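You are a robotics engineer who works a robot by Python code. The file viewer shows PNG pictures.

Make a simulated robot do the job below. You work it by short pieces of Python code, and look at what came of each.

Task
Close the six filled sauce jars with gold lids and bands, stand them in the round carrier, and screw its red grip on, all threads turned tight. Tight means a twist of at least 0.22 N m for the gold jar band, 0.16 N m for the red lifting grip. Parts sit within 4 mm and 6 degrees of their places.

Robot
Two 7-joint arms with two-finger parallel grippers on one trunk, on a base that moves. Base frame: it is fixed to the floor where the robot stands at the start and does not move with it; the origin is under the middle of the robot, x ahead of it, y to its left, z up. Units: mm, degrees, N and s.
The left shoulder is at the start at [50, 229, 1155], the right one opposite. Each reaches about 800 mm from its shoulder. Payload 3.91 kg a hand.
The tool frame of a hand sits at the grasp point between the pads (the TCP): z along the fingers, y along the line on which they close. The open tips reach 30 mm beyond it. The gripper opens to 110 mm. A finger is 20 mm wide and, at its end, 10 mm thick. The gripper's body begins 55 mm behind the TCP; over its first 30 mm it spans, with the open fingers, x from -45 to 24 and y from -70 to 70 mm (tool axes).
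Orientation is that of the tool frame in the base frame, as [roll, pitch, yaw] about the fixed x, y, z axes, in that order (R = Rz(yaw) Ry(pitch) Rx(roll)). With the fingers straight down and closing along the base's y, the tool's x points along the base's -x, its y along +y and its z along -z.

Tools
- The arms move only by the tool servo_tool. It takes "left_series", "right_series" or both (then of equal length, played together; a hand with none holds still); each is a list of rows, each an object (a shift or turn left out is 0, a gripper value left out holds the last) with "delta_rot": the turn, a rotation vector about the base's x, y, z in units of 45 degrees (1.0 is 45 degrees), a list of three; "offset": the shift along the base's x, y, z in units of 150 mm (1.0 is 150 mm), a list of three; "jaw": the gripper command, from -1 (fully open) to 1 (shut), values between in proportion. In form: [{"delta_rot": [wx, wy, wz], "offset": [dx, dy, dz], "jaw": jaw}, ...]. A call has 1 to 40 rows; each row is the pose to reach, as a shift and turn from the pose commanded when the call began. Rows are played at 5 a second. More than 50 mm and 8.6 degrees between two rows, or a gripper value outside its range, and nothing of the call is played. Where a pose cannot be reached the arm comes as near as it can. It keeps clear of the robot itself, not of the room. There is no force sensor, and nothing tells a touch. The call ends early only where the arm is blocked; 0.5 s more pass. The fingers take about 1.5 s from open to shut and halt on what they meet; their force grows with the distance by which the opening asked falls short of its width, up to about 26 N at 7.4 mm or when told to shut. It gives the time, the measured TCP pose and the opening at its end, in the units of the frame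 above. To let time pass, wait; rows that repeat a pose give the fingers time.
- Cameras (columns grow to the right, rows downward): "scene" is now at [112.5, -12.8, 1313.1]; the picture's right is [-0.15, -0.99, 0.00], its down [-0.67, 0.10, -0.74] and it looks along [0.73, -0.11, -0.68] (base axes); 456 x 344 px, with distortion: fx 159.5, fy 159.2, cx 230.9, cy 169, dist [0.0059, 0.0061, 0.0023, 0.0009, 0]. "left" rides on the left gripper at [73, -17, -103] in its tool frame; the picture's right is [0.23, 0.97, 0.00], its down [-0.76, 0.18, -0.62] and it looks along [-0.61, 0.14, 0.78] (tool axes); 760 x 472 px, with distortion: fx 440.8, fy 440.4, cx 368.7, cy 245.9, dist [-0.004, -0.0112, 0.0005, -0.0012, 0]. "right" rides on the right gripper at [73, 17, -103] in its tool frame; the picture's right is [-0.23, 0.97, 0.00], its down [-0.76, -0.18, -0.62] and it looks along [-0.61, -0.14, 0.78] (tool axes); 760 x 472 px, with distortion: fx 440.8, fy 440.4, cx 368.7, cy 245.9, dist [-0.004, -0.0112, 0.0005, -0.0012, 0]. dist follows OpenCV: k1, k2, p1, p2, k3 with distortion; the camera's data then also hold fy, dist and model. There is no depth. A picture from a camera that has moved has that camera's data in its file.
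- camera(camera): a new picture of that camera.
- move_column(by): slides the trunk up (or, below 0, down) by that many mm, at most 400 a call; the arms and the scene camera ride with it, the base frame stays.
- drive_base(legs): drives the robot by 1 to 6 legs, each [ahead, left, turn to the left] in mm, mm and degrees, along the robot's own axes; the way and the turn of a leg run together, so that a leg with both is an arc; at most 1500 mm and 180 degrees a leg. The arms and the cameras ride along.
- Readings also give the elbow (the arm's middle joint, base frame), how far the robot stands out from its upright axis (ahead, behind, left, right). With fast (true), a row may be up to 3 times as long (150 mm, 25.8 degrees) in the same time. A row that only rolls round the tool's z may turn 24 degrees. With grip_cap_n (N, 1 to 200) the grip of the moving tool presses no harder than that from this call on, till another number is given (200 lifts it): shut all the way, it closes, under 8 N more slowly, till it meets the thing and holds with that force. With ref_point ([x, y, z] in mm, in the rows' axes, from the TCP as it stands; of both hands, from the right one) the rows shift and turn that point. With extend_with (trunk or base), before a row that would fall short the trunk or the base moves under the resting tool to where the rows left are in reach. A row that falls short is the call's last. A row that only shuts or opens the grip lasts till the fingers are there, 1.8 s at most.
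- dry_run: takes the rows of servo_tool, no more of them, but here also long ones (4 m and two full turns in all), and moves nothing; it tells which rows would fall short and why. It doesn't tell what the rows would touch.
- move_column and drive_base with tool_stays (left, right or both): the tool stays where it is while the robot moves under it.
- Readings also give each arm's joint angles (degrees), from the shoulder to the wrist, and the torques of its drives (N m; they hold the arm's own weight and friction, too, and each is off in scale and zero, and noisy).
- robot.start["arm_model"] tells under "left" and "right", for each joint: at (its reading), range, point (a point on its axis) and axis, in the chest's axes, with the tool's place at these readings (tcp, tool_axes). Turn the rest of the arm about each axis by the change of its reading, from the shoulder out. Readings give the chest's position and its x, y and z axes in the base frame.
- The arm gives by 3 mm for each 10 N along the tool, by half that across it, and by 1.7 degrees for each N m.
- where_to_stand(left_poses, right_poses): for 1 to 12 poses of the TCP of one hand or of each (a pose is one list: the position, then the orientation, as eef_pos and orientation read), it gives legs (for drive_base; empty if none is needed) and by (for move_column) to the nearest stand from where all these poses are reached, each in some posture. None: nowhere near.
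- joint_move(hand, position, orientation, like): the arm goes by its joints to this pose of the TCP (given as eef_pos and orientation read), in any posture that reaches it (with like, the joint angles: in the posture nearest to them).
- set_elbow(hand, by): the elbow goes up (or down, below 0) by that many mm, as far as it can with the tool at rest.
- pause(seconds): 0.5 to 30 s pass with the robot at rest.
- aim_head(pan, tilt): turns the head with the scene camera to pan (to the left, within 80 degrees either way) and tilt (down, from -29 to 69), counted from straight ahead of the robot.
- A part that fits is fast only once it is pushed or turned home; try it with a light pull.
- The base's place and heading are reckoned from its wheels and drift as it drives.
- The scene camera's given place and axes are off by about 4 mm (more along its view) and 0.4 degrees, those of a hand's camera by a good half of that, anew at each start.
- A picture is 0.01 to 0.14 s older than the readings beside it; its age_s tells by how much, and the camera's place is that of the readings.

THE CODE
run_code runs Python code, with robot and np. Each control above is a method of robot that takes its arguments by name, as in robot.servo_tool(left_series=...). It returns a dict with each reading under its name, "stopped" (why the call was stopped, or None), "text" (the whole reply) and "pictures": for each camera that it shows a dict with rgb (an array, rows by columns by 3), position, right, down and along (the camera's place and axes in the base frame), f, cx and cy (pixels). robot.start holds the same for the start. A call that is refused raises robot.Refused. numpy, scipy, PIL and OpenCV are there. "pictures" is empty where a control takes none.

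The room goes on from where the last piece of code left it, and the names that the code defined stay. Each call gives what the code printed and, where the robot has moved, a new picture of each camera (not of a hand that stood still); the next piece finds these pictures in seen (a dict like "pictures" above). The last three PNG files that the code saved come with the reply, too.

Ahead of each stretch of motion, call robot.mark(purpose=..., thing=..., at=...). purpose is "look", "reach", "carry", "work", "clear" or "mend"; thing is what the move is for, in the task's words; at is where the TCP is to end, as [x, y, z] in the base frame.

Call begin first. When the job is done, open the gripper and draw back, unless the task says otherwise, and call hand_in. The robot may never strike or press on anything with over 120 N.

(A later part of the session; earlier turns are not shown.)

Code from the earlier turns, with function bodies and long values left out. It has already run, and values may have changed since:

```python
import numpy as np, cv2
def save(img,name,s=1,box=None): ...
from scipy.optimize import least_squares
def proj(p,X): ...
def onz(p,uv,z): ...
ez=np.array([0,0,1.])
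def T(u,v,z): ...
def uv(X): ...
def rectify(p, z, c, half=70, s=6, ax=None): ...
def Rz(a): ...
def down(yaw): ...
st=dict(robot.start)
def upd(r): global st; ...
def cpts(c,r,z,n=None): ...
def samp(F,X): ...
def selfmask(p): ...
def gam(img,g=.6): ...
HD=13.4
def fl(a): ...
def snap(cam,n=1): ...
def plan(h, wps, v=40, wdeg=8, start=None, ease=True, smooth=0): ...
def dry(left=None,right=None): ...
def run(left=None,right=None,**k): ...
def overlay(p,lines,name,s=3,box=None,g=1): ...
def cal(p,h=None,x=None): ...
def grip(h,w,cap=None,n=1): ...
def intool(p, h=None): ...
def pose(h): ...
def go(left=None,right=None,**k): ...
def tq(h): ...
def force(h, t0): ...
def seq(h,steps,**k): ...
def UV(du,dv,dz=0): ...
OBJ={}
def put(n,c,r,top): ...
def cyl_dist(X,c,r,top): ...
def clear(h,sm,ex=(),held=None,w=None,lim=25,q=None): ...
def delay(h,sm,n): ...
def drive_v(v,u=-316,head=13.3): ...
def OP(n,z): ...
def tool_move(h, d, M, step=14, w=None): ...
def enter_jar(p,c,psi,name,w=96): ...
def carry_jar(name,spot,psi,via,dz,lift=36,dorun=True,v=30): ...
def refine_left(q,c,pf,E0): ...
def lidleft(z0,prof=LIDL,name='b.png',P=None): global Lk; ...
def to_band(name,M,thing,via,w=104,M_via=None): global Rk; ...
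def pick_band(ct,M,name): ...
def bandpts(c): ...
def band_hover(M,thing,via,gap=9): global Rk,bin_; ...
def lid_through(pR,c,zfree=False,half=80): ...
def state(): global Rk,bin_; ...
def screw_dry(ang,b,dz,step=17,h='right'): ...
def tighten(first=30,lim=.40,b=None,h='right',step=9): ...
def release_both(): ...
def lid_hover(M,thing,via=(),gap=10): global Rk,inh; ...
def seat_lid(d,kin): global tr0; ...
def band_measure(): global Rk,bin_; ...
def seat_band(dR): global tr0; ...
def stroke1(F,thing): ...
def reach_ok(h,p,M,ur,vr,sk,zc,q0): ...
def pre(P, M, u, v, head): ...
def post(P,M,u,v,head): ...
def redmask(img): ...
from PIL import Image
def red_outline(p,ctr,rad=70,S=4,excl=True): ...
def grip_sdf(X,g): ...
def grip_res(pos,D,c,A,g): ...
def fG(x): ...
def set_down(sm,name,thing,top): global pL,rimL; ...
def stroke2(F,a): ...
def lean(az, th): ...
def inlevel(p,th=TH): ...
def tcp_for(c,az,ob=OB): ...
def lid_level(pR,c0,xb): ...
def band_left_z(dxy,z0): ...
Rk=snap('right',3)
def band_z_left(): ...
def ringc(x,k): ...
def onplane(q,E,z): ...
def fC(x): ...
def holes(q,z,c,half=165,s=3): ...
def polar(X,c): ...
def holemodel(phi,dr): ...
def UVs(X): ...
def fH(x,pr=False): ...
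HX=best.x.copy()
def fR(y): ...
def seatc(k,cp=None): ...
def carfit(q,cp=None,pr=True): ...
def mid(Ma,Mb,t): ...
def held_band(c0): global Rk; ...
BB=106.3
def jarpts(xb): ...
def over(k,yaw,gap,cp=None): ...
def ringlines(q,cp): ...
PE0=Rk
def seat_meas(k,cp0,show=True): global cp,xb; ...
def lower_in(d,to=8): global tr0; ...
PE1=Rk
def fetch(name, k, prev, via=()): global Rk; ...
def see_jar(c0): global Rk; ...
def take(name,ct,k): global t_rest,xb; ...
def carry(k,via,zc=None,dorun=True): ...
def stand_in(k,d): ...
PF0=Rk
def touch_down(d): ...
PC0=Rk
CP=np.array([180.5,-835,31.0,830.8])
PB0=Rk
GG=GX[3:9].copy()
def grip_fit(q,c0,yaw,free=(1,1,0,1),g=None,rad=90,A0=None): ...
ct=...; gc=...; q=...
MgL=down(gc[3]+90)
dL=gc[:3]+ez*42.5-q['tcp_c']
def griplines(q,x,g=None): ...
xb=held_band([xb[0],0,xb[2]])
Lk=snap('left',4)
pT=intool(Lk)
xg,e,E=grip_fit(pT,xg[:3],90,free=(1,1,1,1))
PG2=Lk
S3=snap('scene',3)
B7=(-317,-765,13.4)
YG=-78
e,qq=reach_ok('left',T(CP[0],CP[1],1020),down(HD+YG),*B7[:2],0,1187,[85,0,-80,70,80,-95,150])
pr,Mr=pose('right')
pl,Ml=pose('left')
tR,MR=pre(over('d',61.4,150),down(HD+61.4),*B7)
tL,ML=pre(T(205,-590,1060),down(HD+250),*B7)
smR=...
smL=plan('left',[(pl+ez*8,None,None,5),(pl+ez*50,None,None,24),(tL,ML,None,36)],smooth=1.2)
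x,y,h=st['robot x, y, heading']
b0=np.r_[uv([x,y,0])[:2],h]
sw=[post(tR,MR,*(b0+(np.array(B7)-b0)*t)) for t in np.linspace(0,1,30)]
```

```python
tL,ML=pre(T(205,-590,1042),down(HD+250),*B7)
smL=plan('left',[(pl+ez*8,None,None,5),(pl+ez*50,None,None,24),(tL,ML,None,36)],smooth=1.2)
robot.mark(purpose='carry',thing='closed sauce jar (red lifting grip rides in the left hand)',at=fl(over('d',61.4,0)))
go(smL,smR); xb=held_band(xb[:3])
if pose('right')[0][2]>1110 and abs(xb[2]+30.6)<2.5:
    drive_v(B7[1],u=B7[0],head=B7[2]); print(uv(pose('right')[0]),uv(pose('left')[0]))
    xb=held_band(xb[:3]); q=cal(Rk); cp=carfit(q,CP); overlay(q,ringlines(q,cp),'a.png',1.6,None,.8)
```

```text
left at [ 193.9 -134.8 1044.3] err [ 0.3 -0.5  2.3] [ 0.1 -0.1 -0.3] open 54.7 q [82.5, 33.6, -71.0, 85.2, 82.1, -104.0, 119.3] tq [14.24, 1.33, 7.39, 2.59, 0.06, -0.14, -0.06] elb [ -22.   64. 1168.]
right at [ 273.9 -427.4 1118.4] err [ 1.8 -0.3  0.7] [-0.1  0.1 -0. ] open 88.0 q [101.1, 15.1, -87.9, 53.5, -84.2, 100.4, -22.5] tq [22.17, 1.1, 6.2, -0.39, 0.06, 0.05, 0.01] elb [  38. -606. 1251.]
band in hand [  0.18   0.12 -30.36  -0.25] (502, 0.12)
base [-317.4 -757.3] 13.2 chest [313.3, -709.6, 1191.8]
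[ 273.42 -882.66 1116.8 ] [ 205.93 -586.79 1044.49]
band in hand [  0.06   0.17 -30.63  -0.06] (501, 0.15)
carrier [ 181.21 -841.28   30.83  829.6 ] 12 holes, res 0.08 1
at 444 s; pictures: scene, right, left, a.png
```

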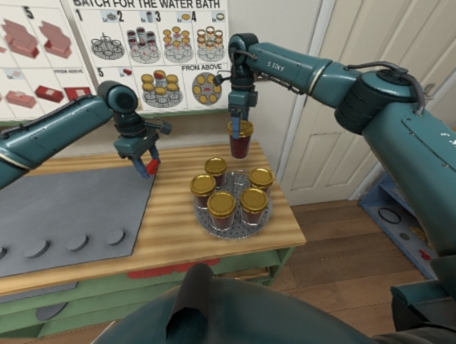

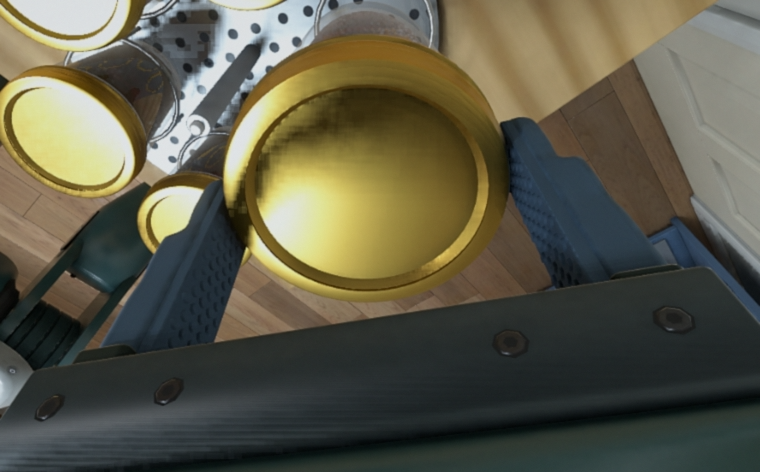

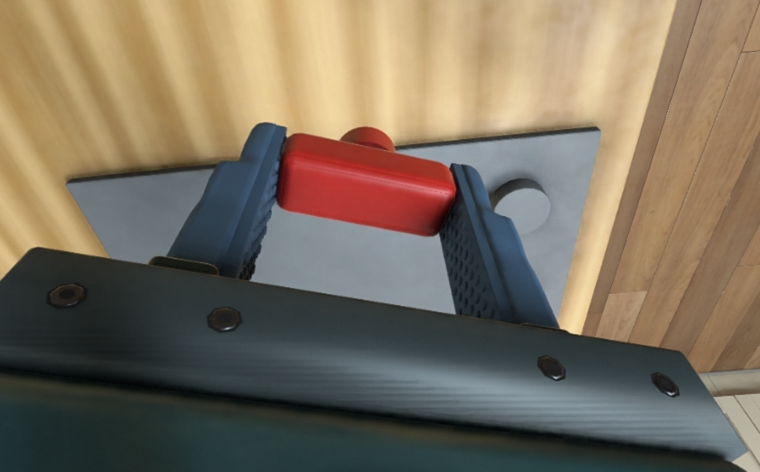

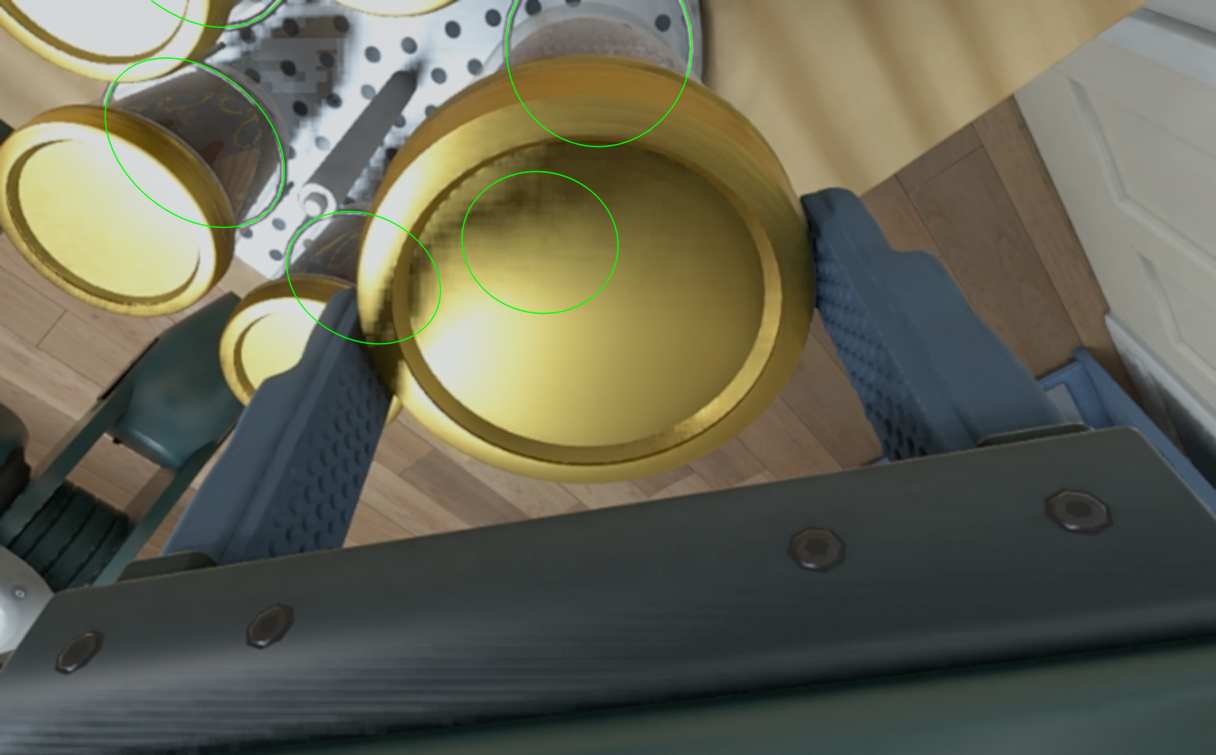

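```python
sh=T(cp[0],cp[1],0)-T(CP[0],CP[1],0); CP=np.array([cp[0],cp[1],31.0,830.8])
for k in 'abcef': put('ring '+k,seatc(k),45,956)
put('post',T(CP[0],CP[1],0),9,983); put('carrier',T(CP[0],CP[1],0),150,867)
M=down(HD+61.4); tg=over('d',61.4,52)
sm=plan('right',[(over('d',61.4,128),M,None,14),(tg,M,None,22)],smooth=.8); clear('right',sm,held=jarpts(xb),lim=40); go(right=sm); d=seat_meas('d',CP); PD0=Rk
```

```text
sim end [ 92.  19. -91.  60. -88.  91. -20.] max err 0.0 elb [   33. -1075.  1204.]
right clearance {'ring e': (18.1, 'held', 6), 'ring c': (18.2, 'held', 6), 'carrier': (15.8, 'held', 6)}
right at [ 273.6 -892.5 1019.2] err [ 1.8 -0.4 -0.5] [-0.1  0.1  0.1] open 88.0 q [92.1, 18.9, -90.7, 59.6, -88.2, 91.1, -20.8] tq [21.84, 0.03, 6.73, -0.5, 0.01, -0.01, -0.04] elb [   33. -1071.  1205.]
band in hand [  0.08   0.41 -30.94   1.35] (451, 0.13)
carrier [ 240.16 -875.53   31.    830.8 ] 1 holes, res 0.0 0
foot - seat [-57.9  32.5  51.1]
at 445 s; pictures: scene, right, a.png
```

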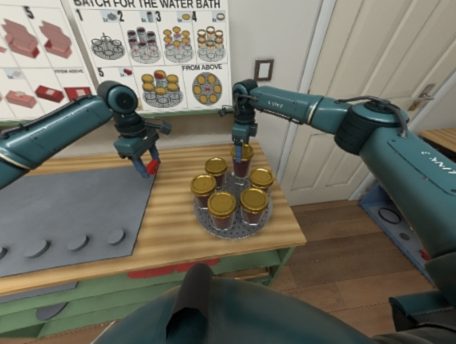

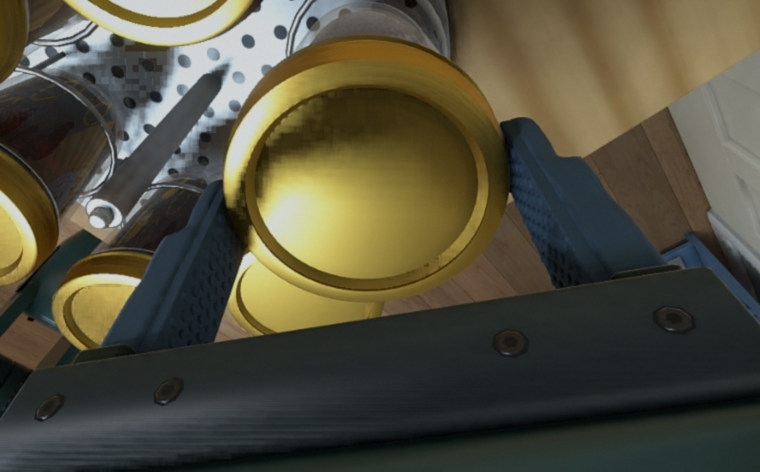

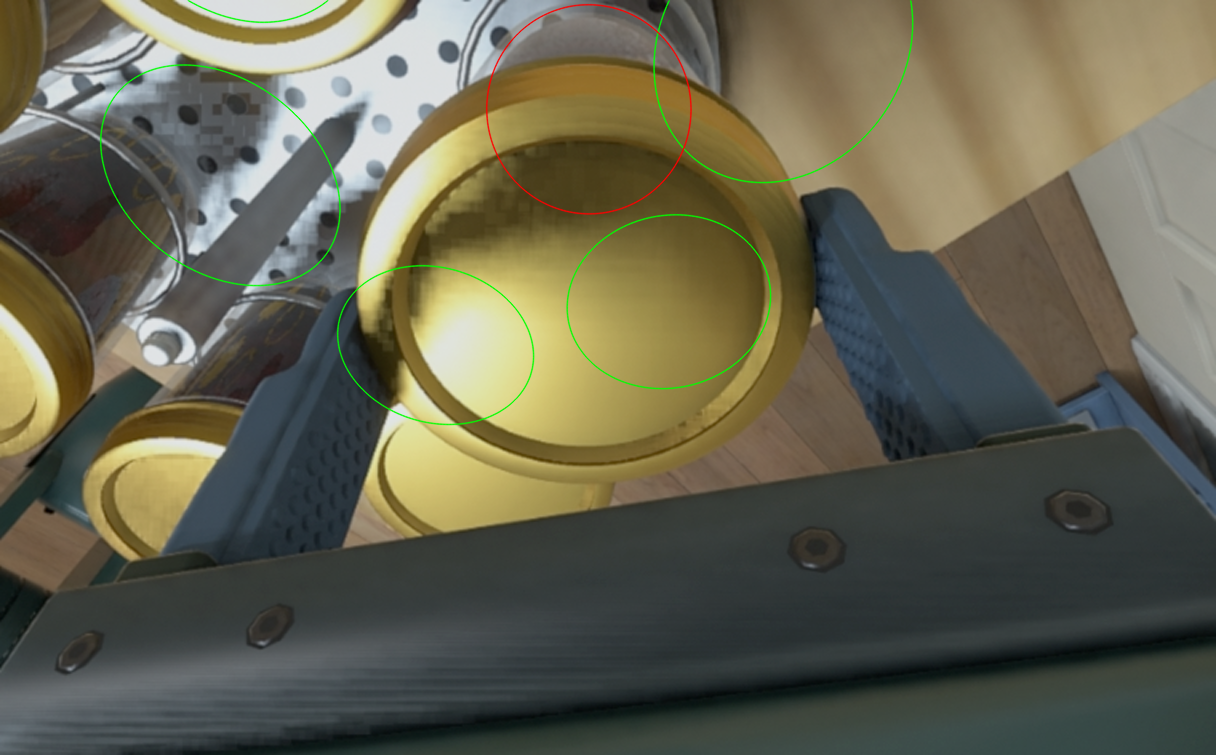

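```python
def car_from(q,E,cp0):
    def f(x):
        Y=UVs(onplane(q,E,x[3]))-x[:2]; d=Y[:,None]-holemodel(x[2],HX[3])[None]; k=np.linalg.norm(d,axis=2).argmin(1); return np.r_[d[np.arange(len(Y)),k].ravel(),(x[3]-cp0[3])*.3,(x[2]-cp0[2])*1.]
    r=least_squares(f,cp0,loss='cauchy',f_scale=.5); print('carrier',r.x.round(2),len(E),np.median(np.abs(r.fun)).round(2),(np.abs(r.fun)>1).sum()); return r.x
def carfit2(q,cp0):
    # holes looked for only near where the model puts them
    s=4; half=90; c=T(cp0[0],cp0[1],0); im=rectify(q,cp0[3],c,half,s,UV(1,0,0)).astype(np.float32); g=np.log(im.mean(2)+8)
    resp=cv2.GaussianBlur(g,(0,0),3.6*s)-cv2.GaussianBlur(g,(0,0),2.0*s); yy,xx=np.mgrid[-7*s:7*s+1,-7*s:7*s+1]; rr=np.hypot(yy,xx)/s; an=np.arctan2(yy,xx); out=[]
    for a,b in holemodel(cp0[2],HX[3]):
        if np.hypot(a,b)>80: continue
        y,x=int((half-a)*s),int((half-b)*s); w=resp[y-4*s:y+4*s+1,x-4*s:x+4*s+1]; dy,dx=np.unravel_index(w.argmax(),w.shape)
        if min(dy,dx)<2 or max(dy,dx)>8*s-2: continue
        y+=dy-4*s; x+=dx-4*s; w=g[y-7*s:y+7*s+1,x-7*s:x+7*s+1]
        if w.shape!=rr.shape or im[y,x,0]>im[y,x,2]*1.12: continue
        sec=[w[(rr>4.6)&(rr<6)&(np.cos(an-t)>.9)].mean()-w[(rr<3)&(np.cos(an-t)>.5)].mean() for t in np.arange(8)*np.pi/4]
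        if min(sec)>.12 and min(sec)>.4*max(sec): out.append(np.r_[c[:2],cp0[3]]+UV(half-y/s,half-x/s))
    return car_from(q,proj(q,np.array(out)),cp0)
q=cal(PD0); E=(np.array([(449,52),(397,66),(341,86),(295,98),(380,124),(236,104),(207,163),(143,122),(291,154),(250,151)])+.5)/1.6-.5
cp=car_from(q,E,CP); cp2=carfit2(q,CP)
foot=q['tcp_c']+q['M_c']@np.array([xb[0],0,BB-xb[2]]); d=foot-seatc('d',cp); print(uv(d)-uv(np.zeros(3)))
overlay(q,ringlines(q,cp)+[(proj(q,cpts(foot,33.5,foot[2])),(255,0,0))],'a.png',3,(0,0,480,240),.8)
```

```text
carrier [ 180.79 -842.4    30.5   829.88] 10 0.25 4
carrier [ 180.98 -842.42   31.04  829.87] 10 0.34 3
[ 1.92  0.19 52.05]
at 445 s; pictures: a.png
```

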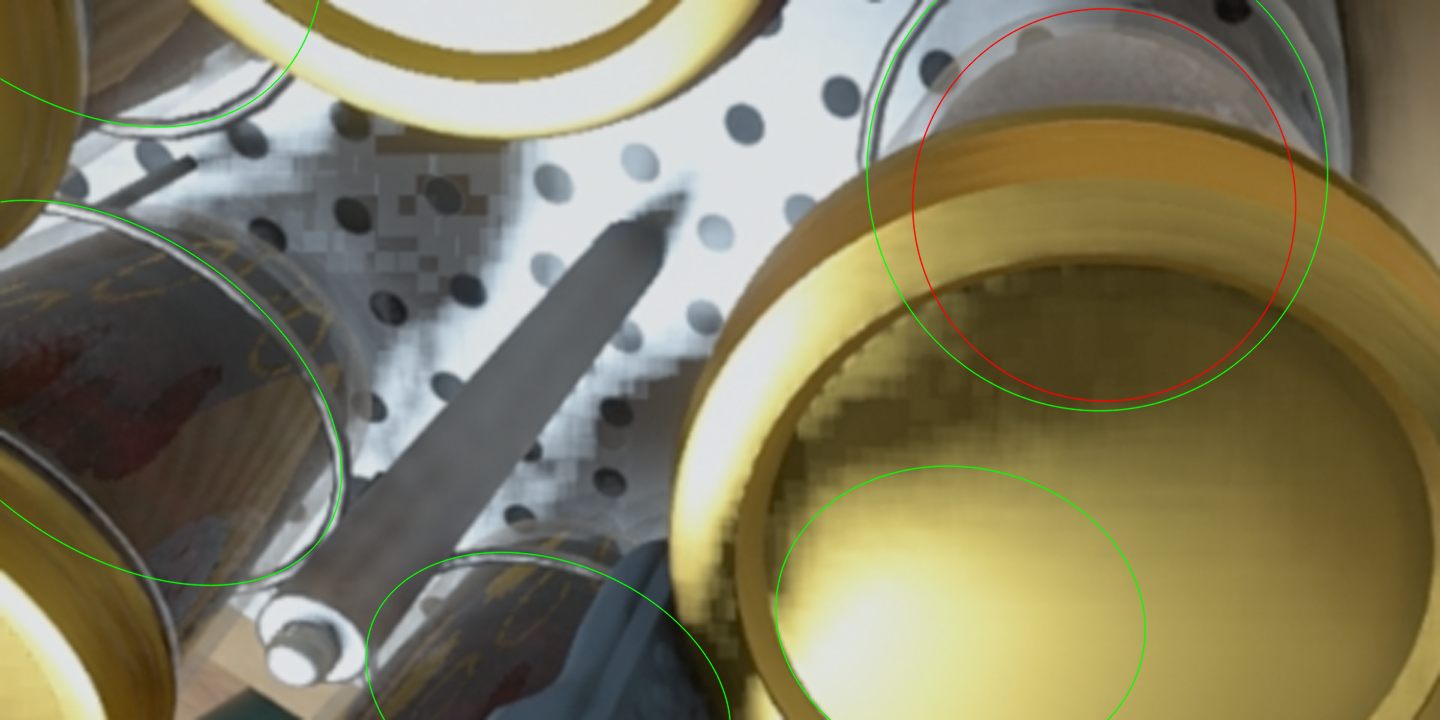

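```python
cp=np.array([180.9,-842.4,30.9,830.]); CP=cp.copy(); xb=np.array([.08,.2,-30.6,0])
def seat_meas(k,cp0,show=True):
    global xb,cp
    xb=held_band(xb[:3]); q=cal(Rk); cp=carfit2(q,cp0); foot=q['tcp_c']+q['M_c']@np.array([xb[0],0,BB-xb[2]]); d=foot-seatc(k,cp)
    if show: overlay(q,ringlines(q,cp)+[(proj(q,cpts(foot,33.5,foot[2])),(255,0,0))],'a.png',1.6,None,.8)
    print('foot - seat',(uv(d)-uv(np.zeros(3))).round(1)); return d
d=stand_in('d',foot-seatc('d',cp)); PD1=Rk
```

```text
right at [ 270.4 -890.5  973. ] eul [-179.9    0.1   75. ] open 88.0 tq [22.29, 0.83, 6.66, 0.08, 0.0, 0.01, 0.03]
F [ 0.3  0.2 -0.6]
band in hand [  0.06   0.27 -30.62   0.05] (497, 0.13)
carrier [ 179.35 -841.56   31.06  830.37] 4 0.13 1
foot - seat [-1.   1.1  6. ]
right at [ 271.6 -890.6  965.1] eul [179.8   0.1  74.9] open 88.0 tq [19.81, 0.76, 5.62, 0.47, 0.13, 0.07, 0.06]
F [ 0.8 -0.3  4.1]
band in hand [  0.07   0.28 -30.61   0.05] (495, 0.13)
carrier [ 178.29 -841.21   30.5   830.62] 5 0.24 2
foot - seat [ 1.7  1.7 -2.1]
at 448 s; pictures: scene, right, a.png
```

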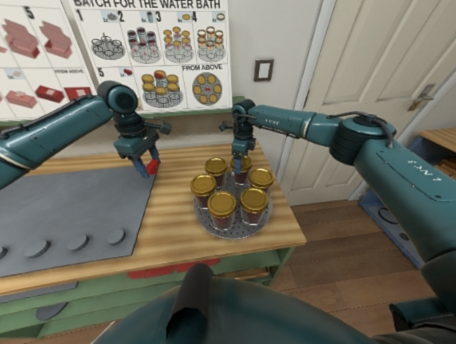

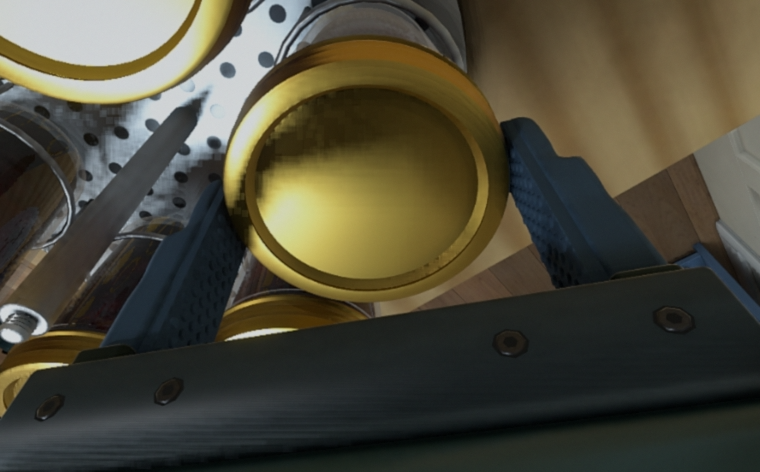

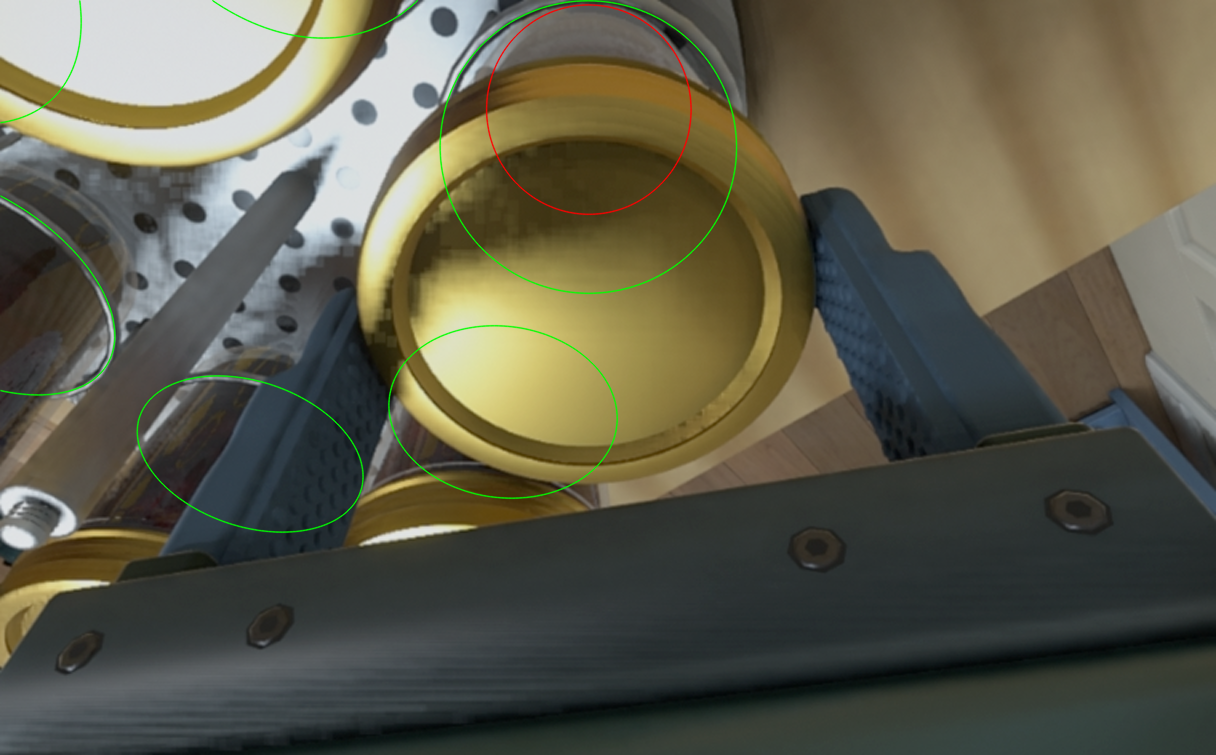

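```python
PP=[('PE0',PE0,None),('PE1',PE1,None),('PF0',PF0,None),('PC0',PC0,None),('PB0',PB0,None),('PD0',PD0,np.array([180.9,-842.4,30.9,829.9]))]
tiles=[]; POST=[]
for nm,P,c_ in PP:
    q=cal(P); c_=carfit(q,np.array([180.5,-834,31,830.8]),False) if c_ is None else c_
    a=proj(q,T(c_[0],c_[1],c_[3]+146)); x0,y0=int(max(0,a[0]-32)),int(a[1]-32); POST.append((q,c_,x0,y0)); print(nm,c_.round(1),x0,y0)
    tiles.append(cv2.resize(gam(P['rgb'],1.1)[y0:y0+64,x0:x0+64],None,fx=7,fy=7,interpolation=cv2.INTER_CUBIC))
Image.fromarray(np.vstack([np.hstack(tiles[:3]),np.hstack(tiles[3:])])).save('a.png')
```

```text
PE0 [ 179.4 -833.7   31.   832.3] 89 186
PE1 [ 180.2 -833.2   30.9  830.6] 14 259
PF0 [ 180.5 -833.1   31.   831. ] 74 186
PC0 [ 182.2 -835.8   31.1  832.1] 71 186
PB0 [ 181.4 -835.4   30.9  829.5] 84 178
PD0 [ 180.9 -842.4   30.9  829.9] 73 177
at 448 s; pictures: a.png
```

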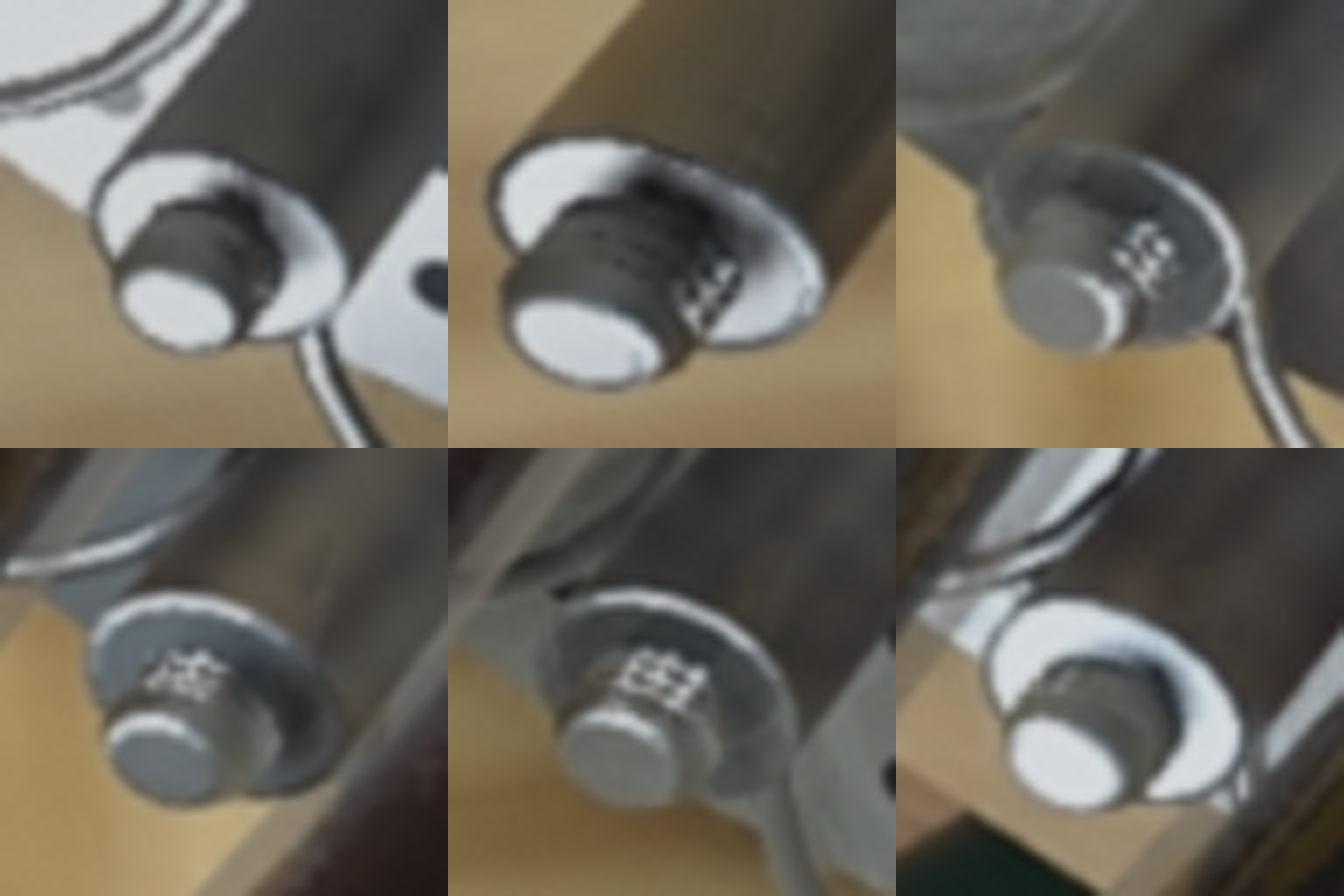

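```python
tops={0:[(120,293),(145,272),(195,282),(233,320),(222,345),(185,348),(140,327)],1:[(510,320),(540,300),(600,312),(660,355),(645,380),(595,383),(535,358)],5:[(1010,740),(1040,718),(1090,735),(1122,780),(1105,805),(1065,805),(1022,778)]}
shs={0:[(97,210),(125,163),(180,153),(260,180),(320,228),(344,285),(320,325),(275,335)],1:[(497,195),(520,155),(590,138),(690,160),(780,218),(824,290),(790,335),(730,345)],5:[(988,660),(1015,612),(1065,598),(1150,622),(1215,680),(1241,745),(1210,790),(1165,797)]}
def tile_px(i,E): return (np.array(E,float)-[448*(i%3),448*(i//3)]+.5)/7-.5+np.array(POST[i][2:])
for nm,dd in (('top',tops),('shoulder',shs)):
    for i,E in dd.items():
        q,c_,_,_=POST[i]
        r=least_squares(lambda x:np.linalg.norm(UVs(onplane(q,tile_px(i,E),c_[3]+x[0]))-c_[:2],axis=1)-x[1],[146,5]); print(nm,i,r.x.round(2),np.abs(r.fun).max().round(2),end=' | ')
        X=UVs(onplane(q,tile_px(i,E),c_[3]+r.x[0]))-c_[:2]; r2=least_squares(lambda y:np.linalg.norm(X-y[:2],axis=1)-y[2],[0,0,5]); print(r2.x.round(2))
```

```text
top 0 [153.13   2.82] 0.41 | [-0.25 -0.18  2.81]
top 1 [153.08   2.81] 0.31 | [-0.04 -0.03  2.81]
top 5 [153.85   2.94] 0.39 | [ 0.03 -0.33  2.93]
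shoulder 0 [147.52   6.55] 0.38 | [-0.07 -0.08  6.53]
shoulder 1 [147.17   6.64] 0.19 | [0.02 0.02 6.64]
shoulder 5 [148.1    6.71] 0.39 | [ 0.06 -0.22  6.68]
at 448 s; pictures: none, as the robot has not moved
```

```python
CP=np.array([180.3,-842,30.9,830.3]); ZS,ZSH=153.3,147.5; YG=-86
p0,M0=pose('right'); put('ring d',p0,45,956); put('post',T(CP[0],CP[1],0),8,CP[3]+ZS)
smR=plan('right',[(p0+ez*48,None,100,18),(T(235,-950,1050),down(HD+85),100,32),(T(25,-1030,1100),down(HD+152),100,40)],smooth=1.2)
MgP=down(HD+YG); tg=T(CP[0],CP[1],CP[3]+ZS+28-xg[2])
smL=plan('left',[(T(190,-760,1056),mid(pose('left')[1],MgP,.8),None,38),(tg,MgP,None,28)],smooth=1.2); smL2=delay('left',smL,9)
clear('right',smR,w=100,lim=35); clear('left',smL,held=cpts([0,0],10,-xg[2],12),lim=35)
print([round(np.linalg.norm(smR[min(i,len(smR)-1)][0]-smL2[min(i,len(smL2)-1)][0])) for i in range(max(len(smR),len(smL2)))])
r=dry(smL2,smR)
if 'every row is in reach' in r['text']:
    robot.mark(purpose='clear',thing='closed sauce jar',at=fl(smR[-1][0])); grip('right',100)
    robot.mark(purpose='carry',thing='red lifting grip',at=fl(tg-ez*32)); run(smL2,smR)
    Lk=snap('left',4); Rk=snap('right',4)
```

```text
sim end [100.  69. -81. 127. -76. 102. -93.] max err 0.0 elb [ -140. -1272.  1220.]
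right clearance {'post': (29.4, 'hand', 0), 'ring c': (34.7, 'hand', 0), 'ring d': (4.9, 'hand', 0), 'ring e': (33.6, 'hand', 2)}
sim end [  87.   -6.  -74.   61.   79. -103.  159.] max err 0.0 elb [  39. -584. 1182.]
left clearance {'post': (28.1, 'held', 9)}
[320, 317, 317, 324, 337, 354, 367, 378, 388, 385, 372, 353, 337, 324, 311, 296, 274, 257, 248]
every row is in reach
right opening 100.2 tq [17.52, -0.14, 4.84, -0.08, -0.02, -0.08, -0.04]
left at [ 180.5 -842.8 1052.7] err [ 0.4 -0.7 -1.3] [-0.2  0.   0. ] open 54.7 q [88.0, -5.8, -75.9, 60.6, 81.2, -101.3, 159.4] tq [15.13, 1.59, 7.05, 3.02, 0.17, -0.1, 0.0] elb [  40. -583. 1187.]
right at [   25.7 -1027.7  1100.5] err [0.2 2.4 0.5] [-0.3  0.  -0.2] open 100.2 q [99.3, 68.1, -79.6, 126.3, -75.7, 103.3, -91.5] tq [9.04, -0.72, 4.64, -1.22, 0.01, 0.0, -0.02] elb [ -136. -1269.  1218.]
at 454 s; pictures: scene, right, left
```

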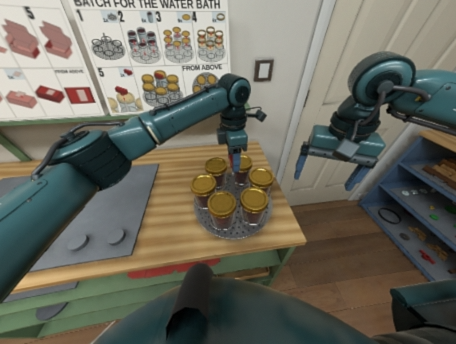

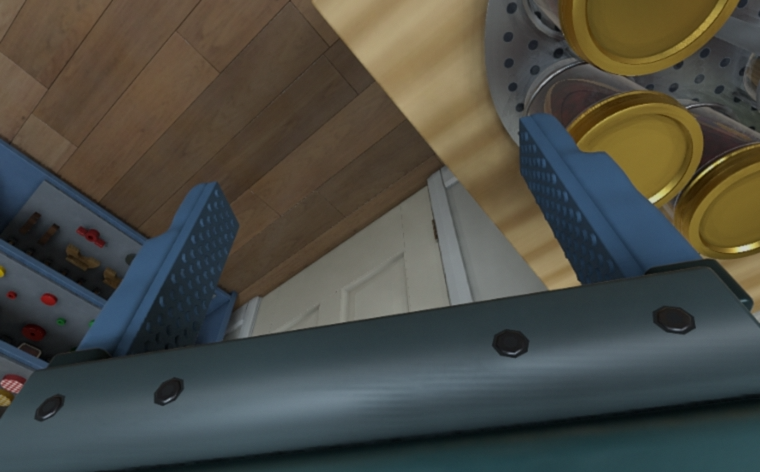

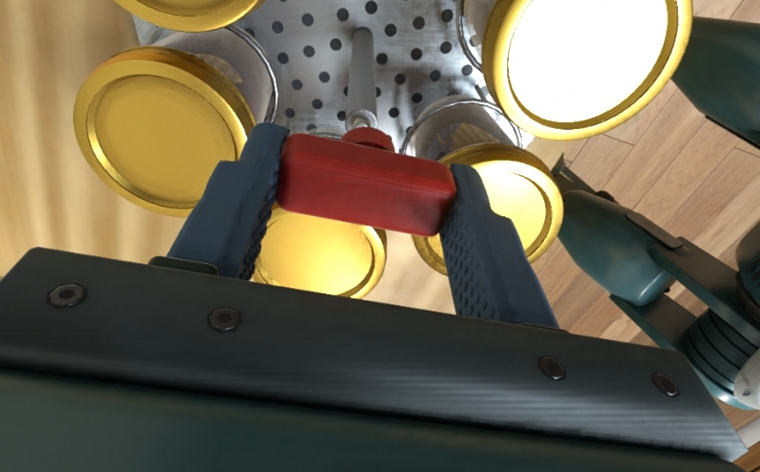

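```python
def post_meas(P,cp0,name='a.png'):
    global xg
    q=cal(P); c_=carfit(q,cp0); pT=intool(P); xg,e,E=grip_fit(pT,xg[:3],90,free=(1,1,1,1)); print('grip in tool',xg,e)
    tl=lambda X:(q['M_c'].T@(X-q['tcp_c']))*[1,-1,-1]
    top=tl(T(c_[0],c_[1],c_[3]+ZS)); foot=tl(T(c_[0],c_[1],c_[3])); print('stud top in tool',top,'foot',foot)
    ax=(top-foot)/ZS; sh=foot+ax*ZSH
    L=[(proj(pT,cpts(sh,6.8,sh[2])),(0,255,0)),(proj(pT,cpts(top,2.9,top[2])),(255,255,0)),(proj(pT,cpts(foot,6.8,foot[2])),(0,255,0)),(proj(pT,cpts(xg[:3],GG[4],xg[2])),(0,255,255))]
    overlay(pT,L,name,8,(305,20,425,160),.9); return c_,top,pT
cpL,top,pT=post_meas(Lk,CP); PH0=Lk; save(gam(Lk['rgb'],.9),'b.png',12,(335,95,400,150))
```

```text
carrier [ 182.27 -839.56   30.68  830.6 ] 15 holes, res 0.07 0
grip in tool [26.8  -3.6   9.93 95.56] (739, 2.42)
stud top in tool [ -3.04   1.38 -69.86] foot [  -3.39    1.67 -223.15]
at 454 s; pictures: a.png, b.png
```

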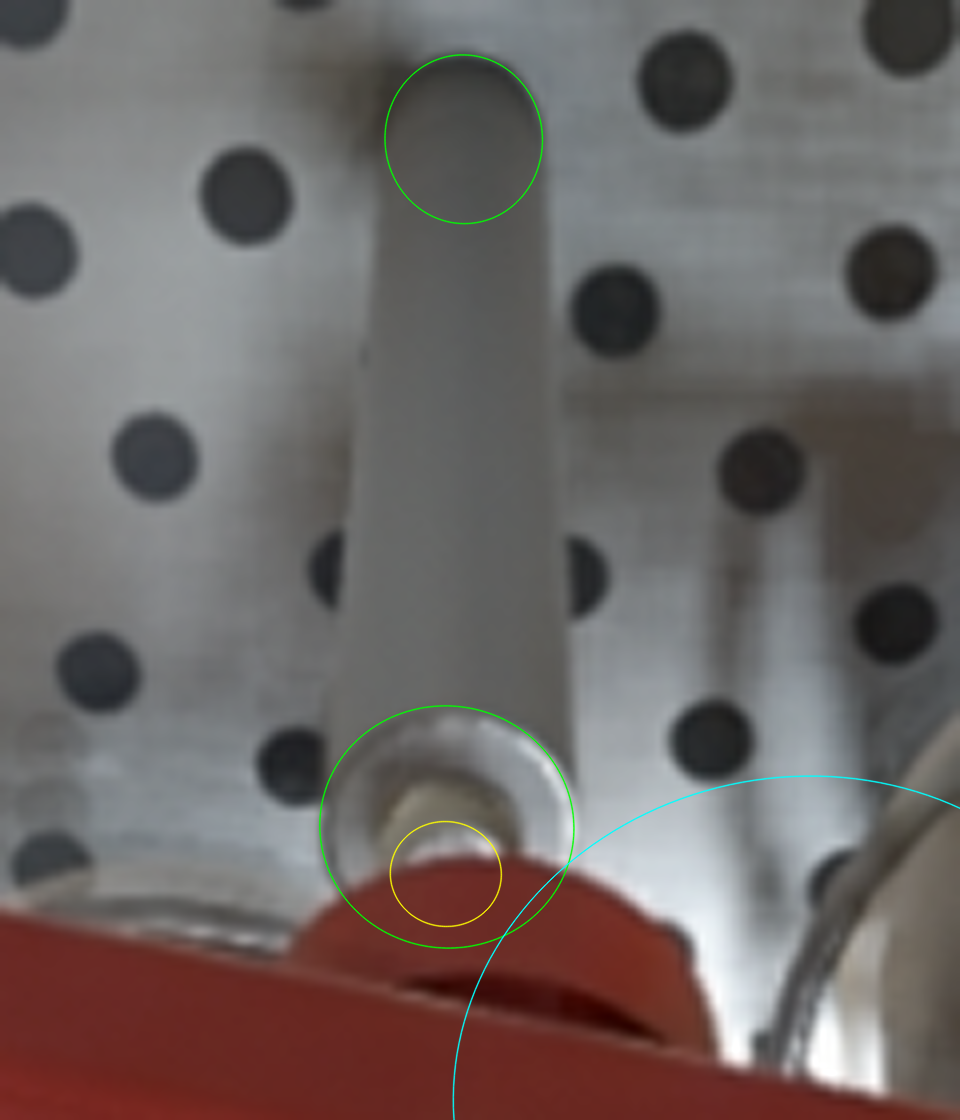

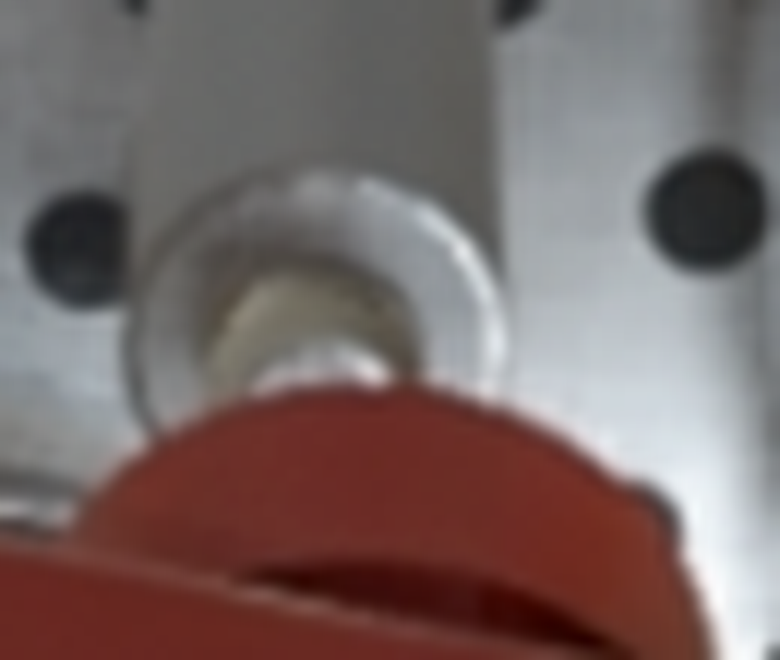

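```python
def red_outline(p,ctr,rad=70,S=4,excl=True):
    f=p['rgb'].astype(np.float32); F=(f[...,0]-np.maximum(f[...,1],f[...,2]))/(f.sum(2)/3+25)
    Fs=cv2.resize(F,None,fx=S,fy=S,interpolation=cv2.INTER_CUBIC); m=(Fs>.42).astype('u1'); m=cv2.morphologyEx(m,cv2.MORPH_OPEN,np.ones((9,9),'u1'))
    n,lab,stt,cen=cv2.connectedComponentsWithStats(m); k=lab[int(ctr[1]*S),int(ctr[0]*S)]
    if k==0: k=1+np.argmax(stt[1:,4])
    cs,_=cv2.findContours((lab==k).astype('u1'),cv2.RETR_EXTERNAL,cv2.CHAIN_APPROX_NONE); E=(max(cs,key=len)[::6,0]+.5)/S-.5
    sm_=cv2.dilate(selfmask(p).astype('u1'),np.ones((5,5),'u1')); return E[samp(sm_.astype(float),E)<.1]
for P in (PG2,PH0):
    x_,e,E=grip_fit(intool(P),np.array([.19,-.12,-42.35]),90,free=(1,1,1,1)); print(x_,e)
xg=np.array([.19,-.12,-42.35,90])
im=overlay(intool(PH0),griplines(intool(PH0),x_),None,5,(260,100,480,250),.8)
for a,b in E: cv2.circle(im,(int((a-260+.5)*5),int((b-100+.5)*5)),1,(255,255,255),-1)
Image.fromarray(im).save('a.png')
```

```text
[  0.07  -0.13 -42.56  90.1 ] (245, 0.07)
[ -0.21  -0.12 -42.99  90.27] (294, 0.12)
at 454 s; pictures: a.png
```

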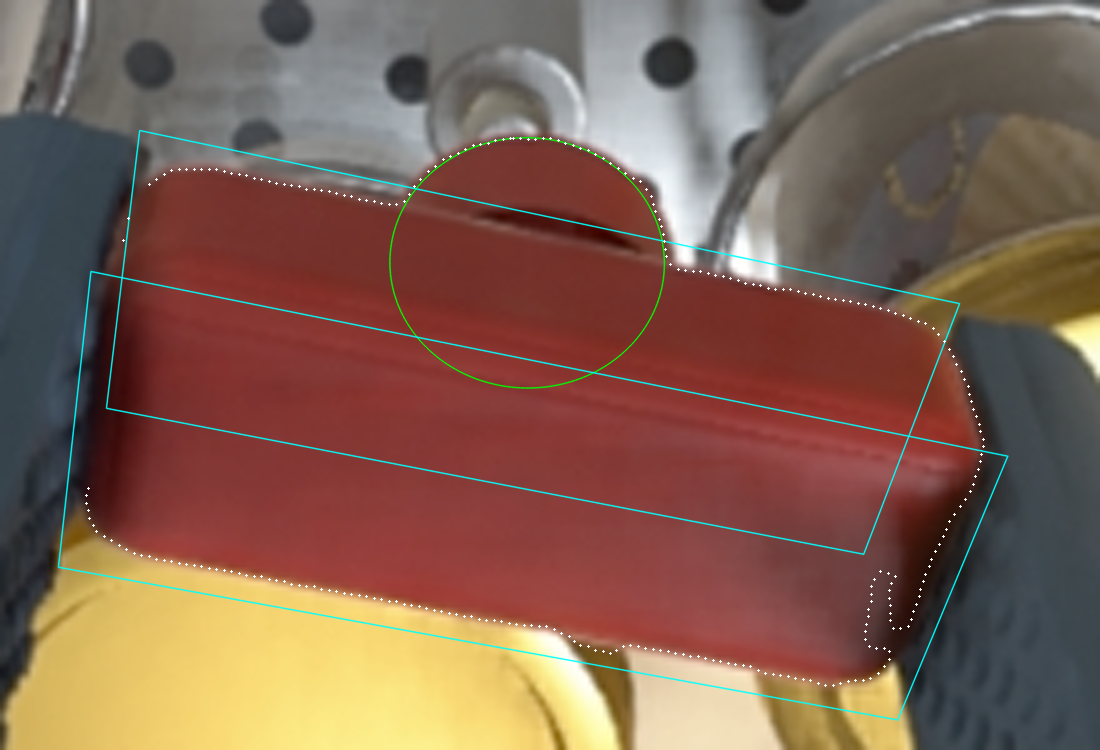

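```python
xg=np.array([-.1,-.12,-42.8,90.]); XG=xg.copy()
def MupL(): return pose('left')[1]@np.diag([1,-1,-1.])
def post_meas(cp0,name='a.png'):
    global Lk,pT
    Lk=snap('left',4); q=cal(Lk); c_=carfit(q,cp0); pT=intool(Lk); x_,e,E=grip_fit(pT,XG[:3],90,free=(1,1,1,1)); print('grip in tool',x_,e)
    tl=lambda X:(q['M_c'].T@(X-q['tcp_c']))*[1,-1,-1]
    top=tl(T(c_[0],c_[1],c_[3]+ZS)); foot=tl(T(c_[0],c_[1],c_[3])); print('stud top in tool',top,'foot',foot)
    ax=(top-foot)/ZS; sh=foot+ax*ZSH
    L=[(proj(pT,cpts(sh,6.8,sh[2])),(0,255,0)),(proj(pT,cpts(foot,6.8,foot[2])),(0,255,0)),(proj(pT,cpts(x_[:3],GG[4],x_[2])),(0,255,255))]
    overlay(pT,L,name,8,(305,20,425,160),.9); return c_,top,x_
dd=MupL()@np.array([-3.1-XG[0],1.25-XG[1],0]); h=69.9-42.8-4.5
seq('left',[dd*.5-ez*h*.25,dd-ez*h*.6,dd-ez*h*.88,dd-ez*h]); tl0=tq('left')
cpL,top,x_=post_meas(cpL)
```

```text
left at [ 181.4 -838.3 1031.7] eul [180.   -0.2 -72.5] open 54.7 tq [13.83, 1.35, 6.68, 3.09, 0.02, -0.02, 0.02]
carrier [ 182.04 -839.16   30.73  829.78] 16 holes, res 0.07 0
grip in tool [  0.32   0.1  -41.83  90.71] (291, 0.2)
stud top in tool [  0.96  -0.   -48.51] foot [   0.68    0.17 -201.81]
at 456 s; pictures: scene, left, a.png
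```

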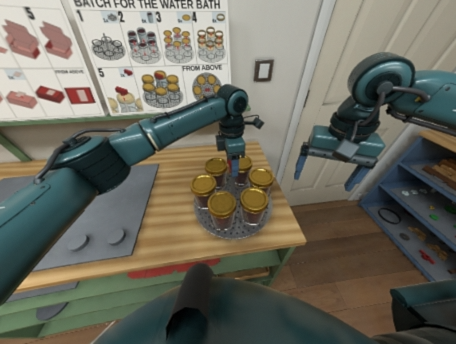

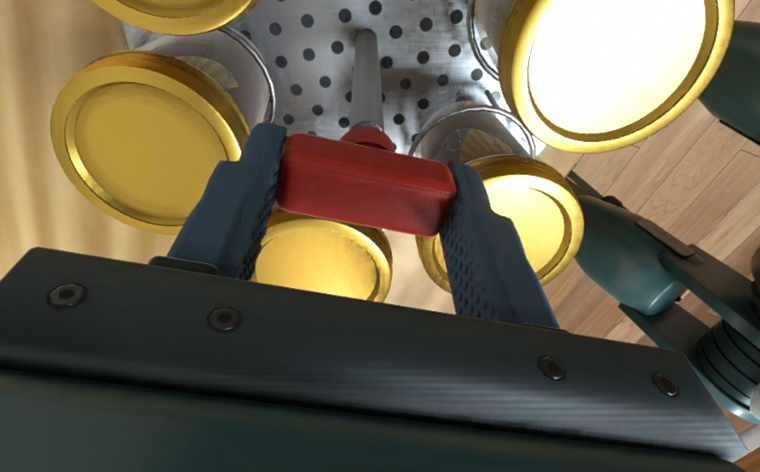

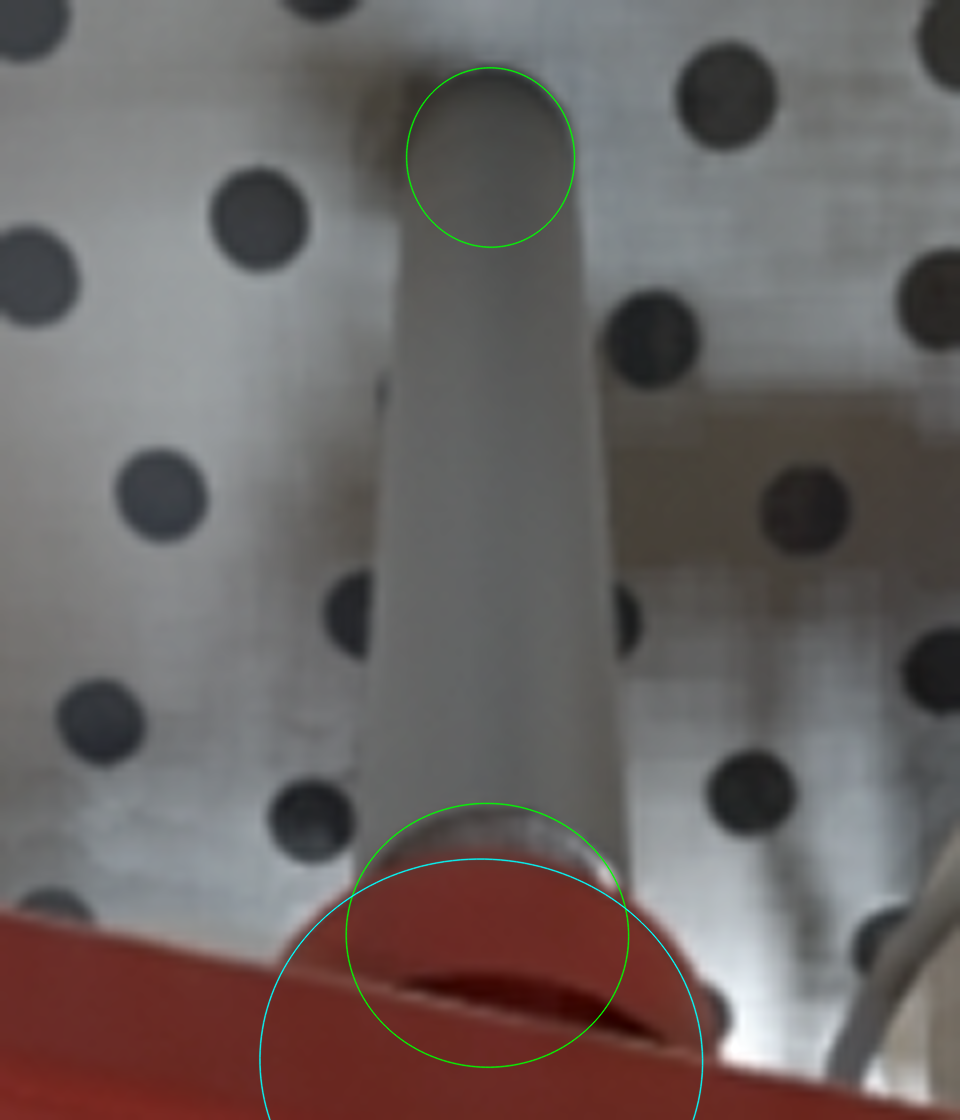

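```python
dd=MupL()@np.array([.9,-.03,0])
seq('left',[dd-ez*2.6,dd-ez*4.6]); print('F',force('left',tl0).round(1))
cpL,top,x_=post_meas(cpL)
```

```text
left at [ 181.2 -839.9 1024.7] eul [180.   -0.2 -72.5] open 55.1 tq [14.46, 0.94, 6.66, 3.06, 0.24, 0.02, -0.02]
F [ 0.7  0.4 -0.6]
carrier [ 181.37 -840.35   30.77  828.85] 16 holes, res 0.09 0
grip in tool [ -0.     0.05 -42.73  90.88] (295, 0.19)
stud top in tool [ -0.1    0.74 -42.3 ] foot [  -0.68    0.96 -195.6 ]
at 456 s; pictures: scene, left, a.png
```

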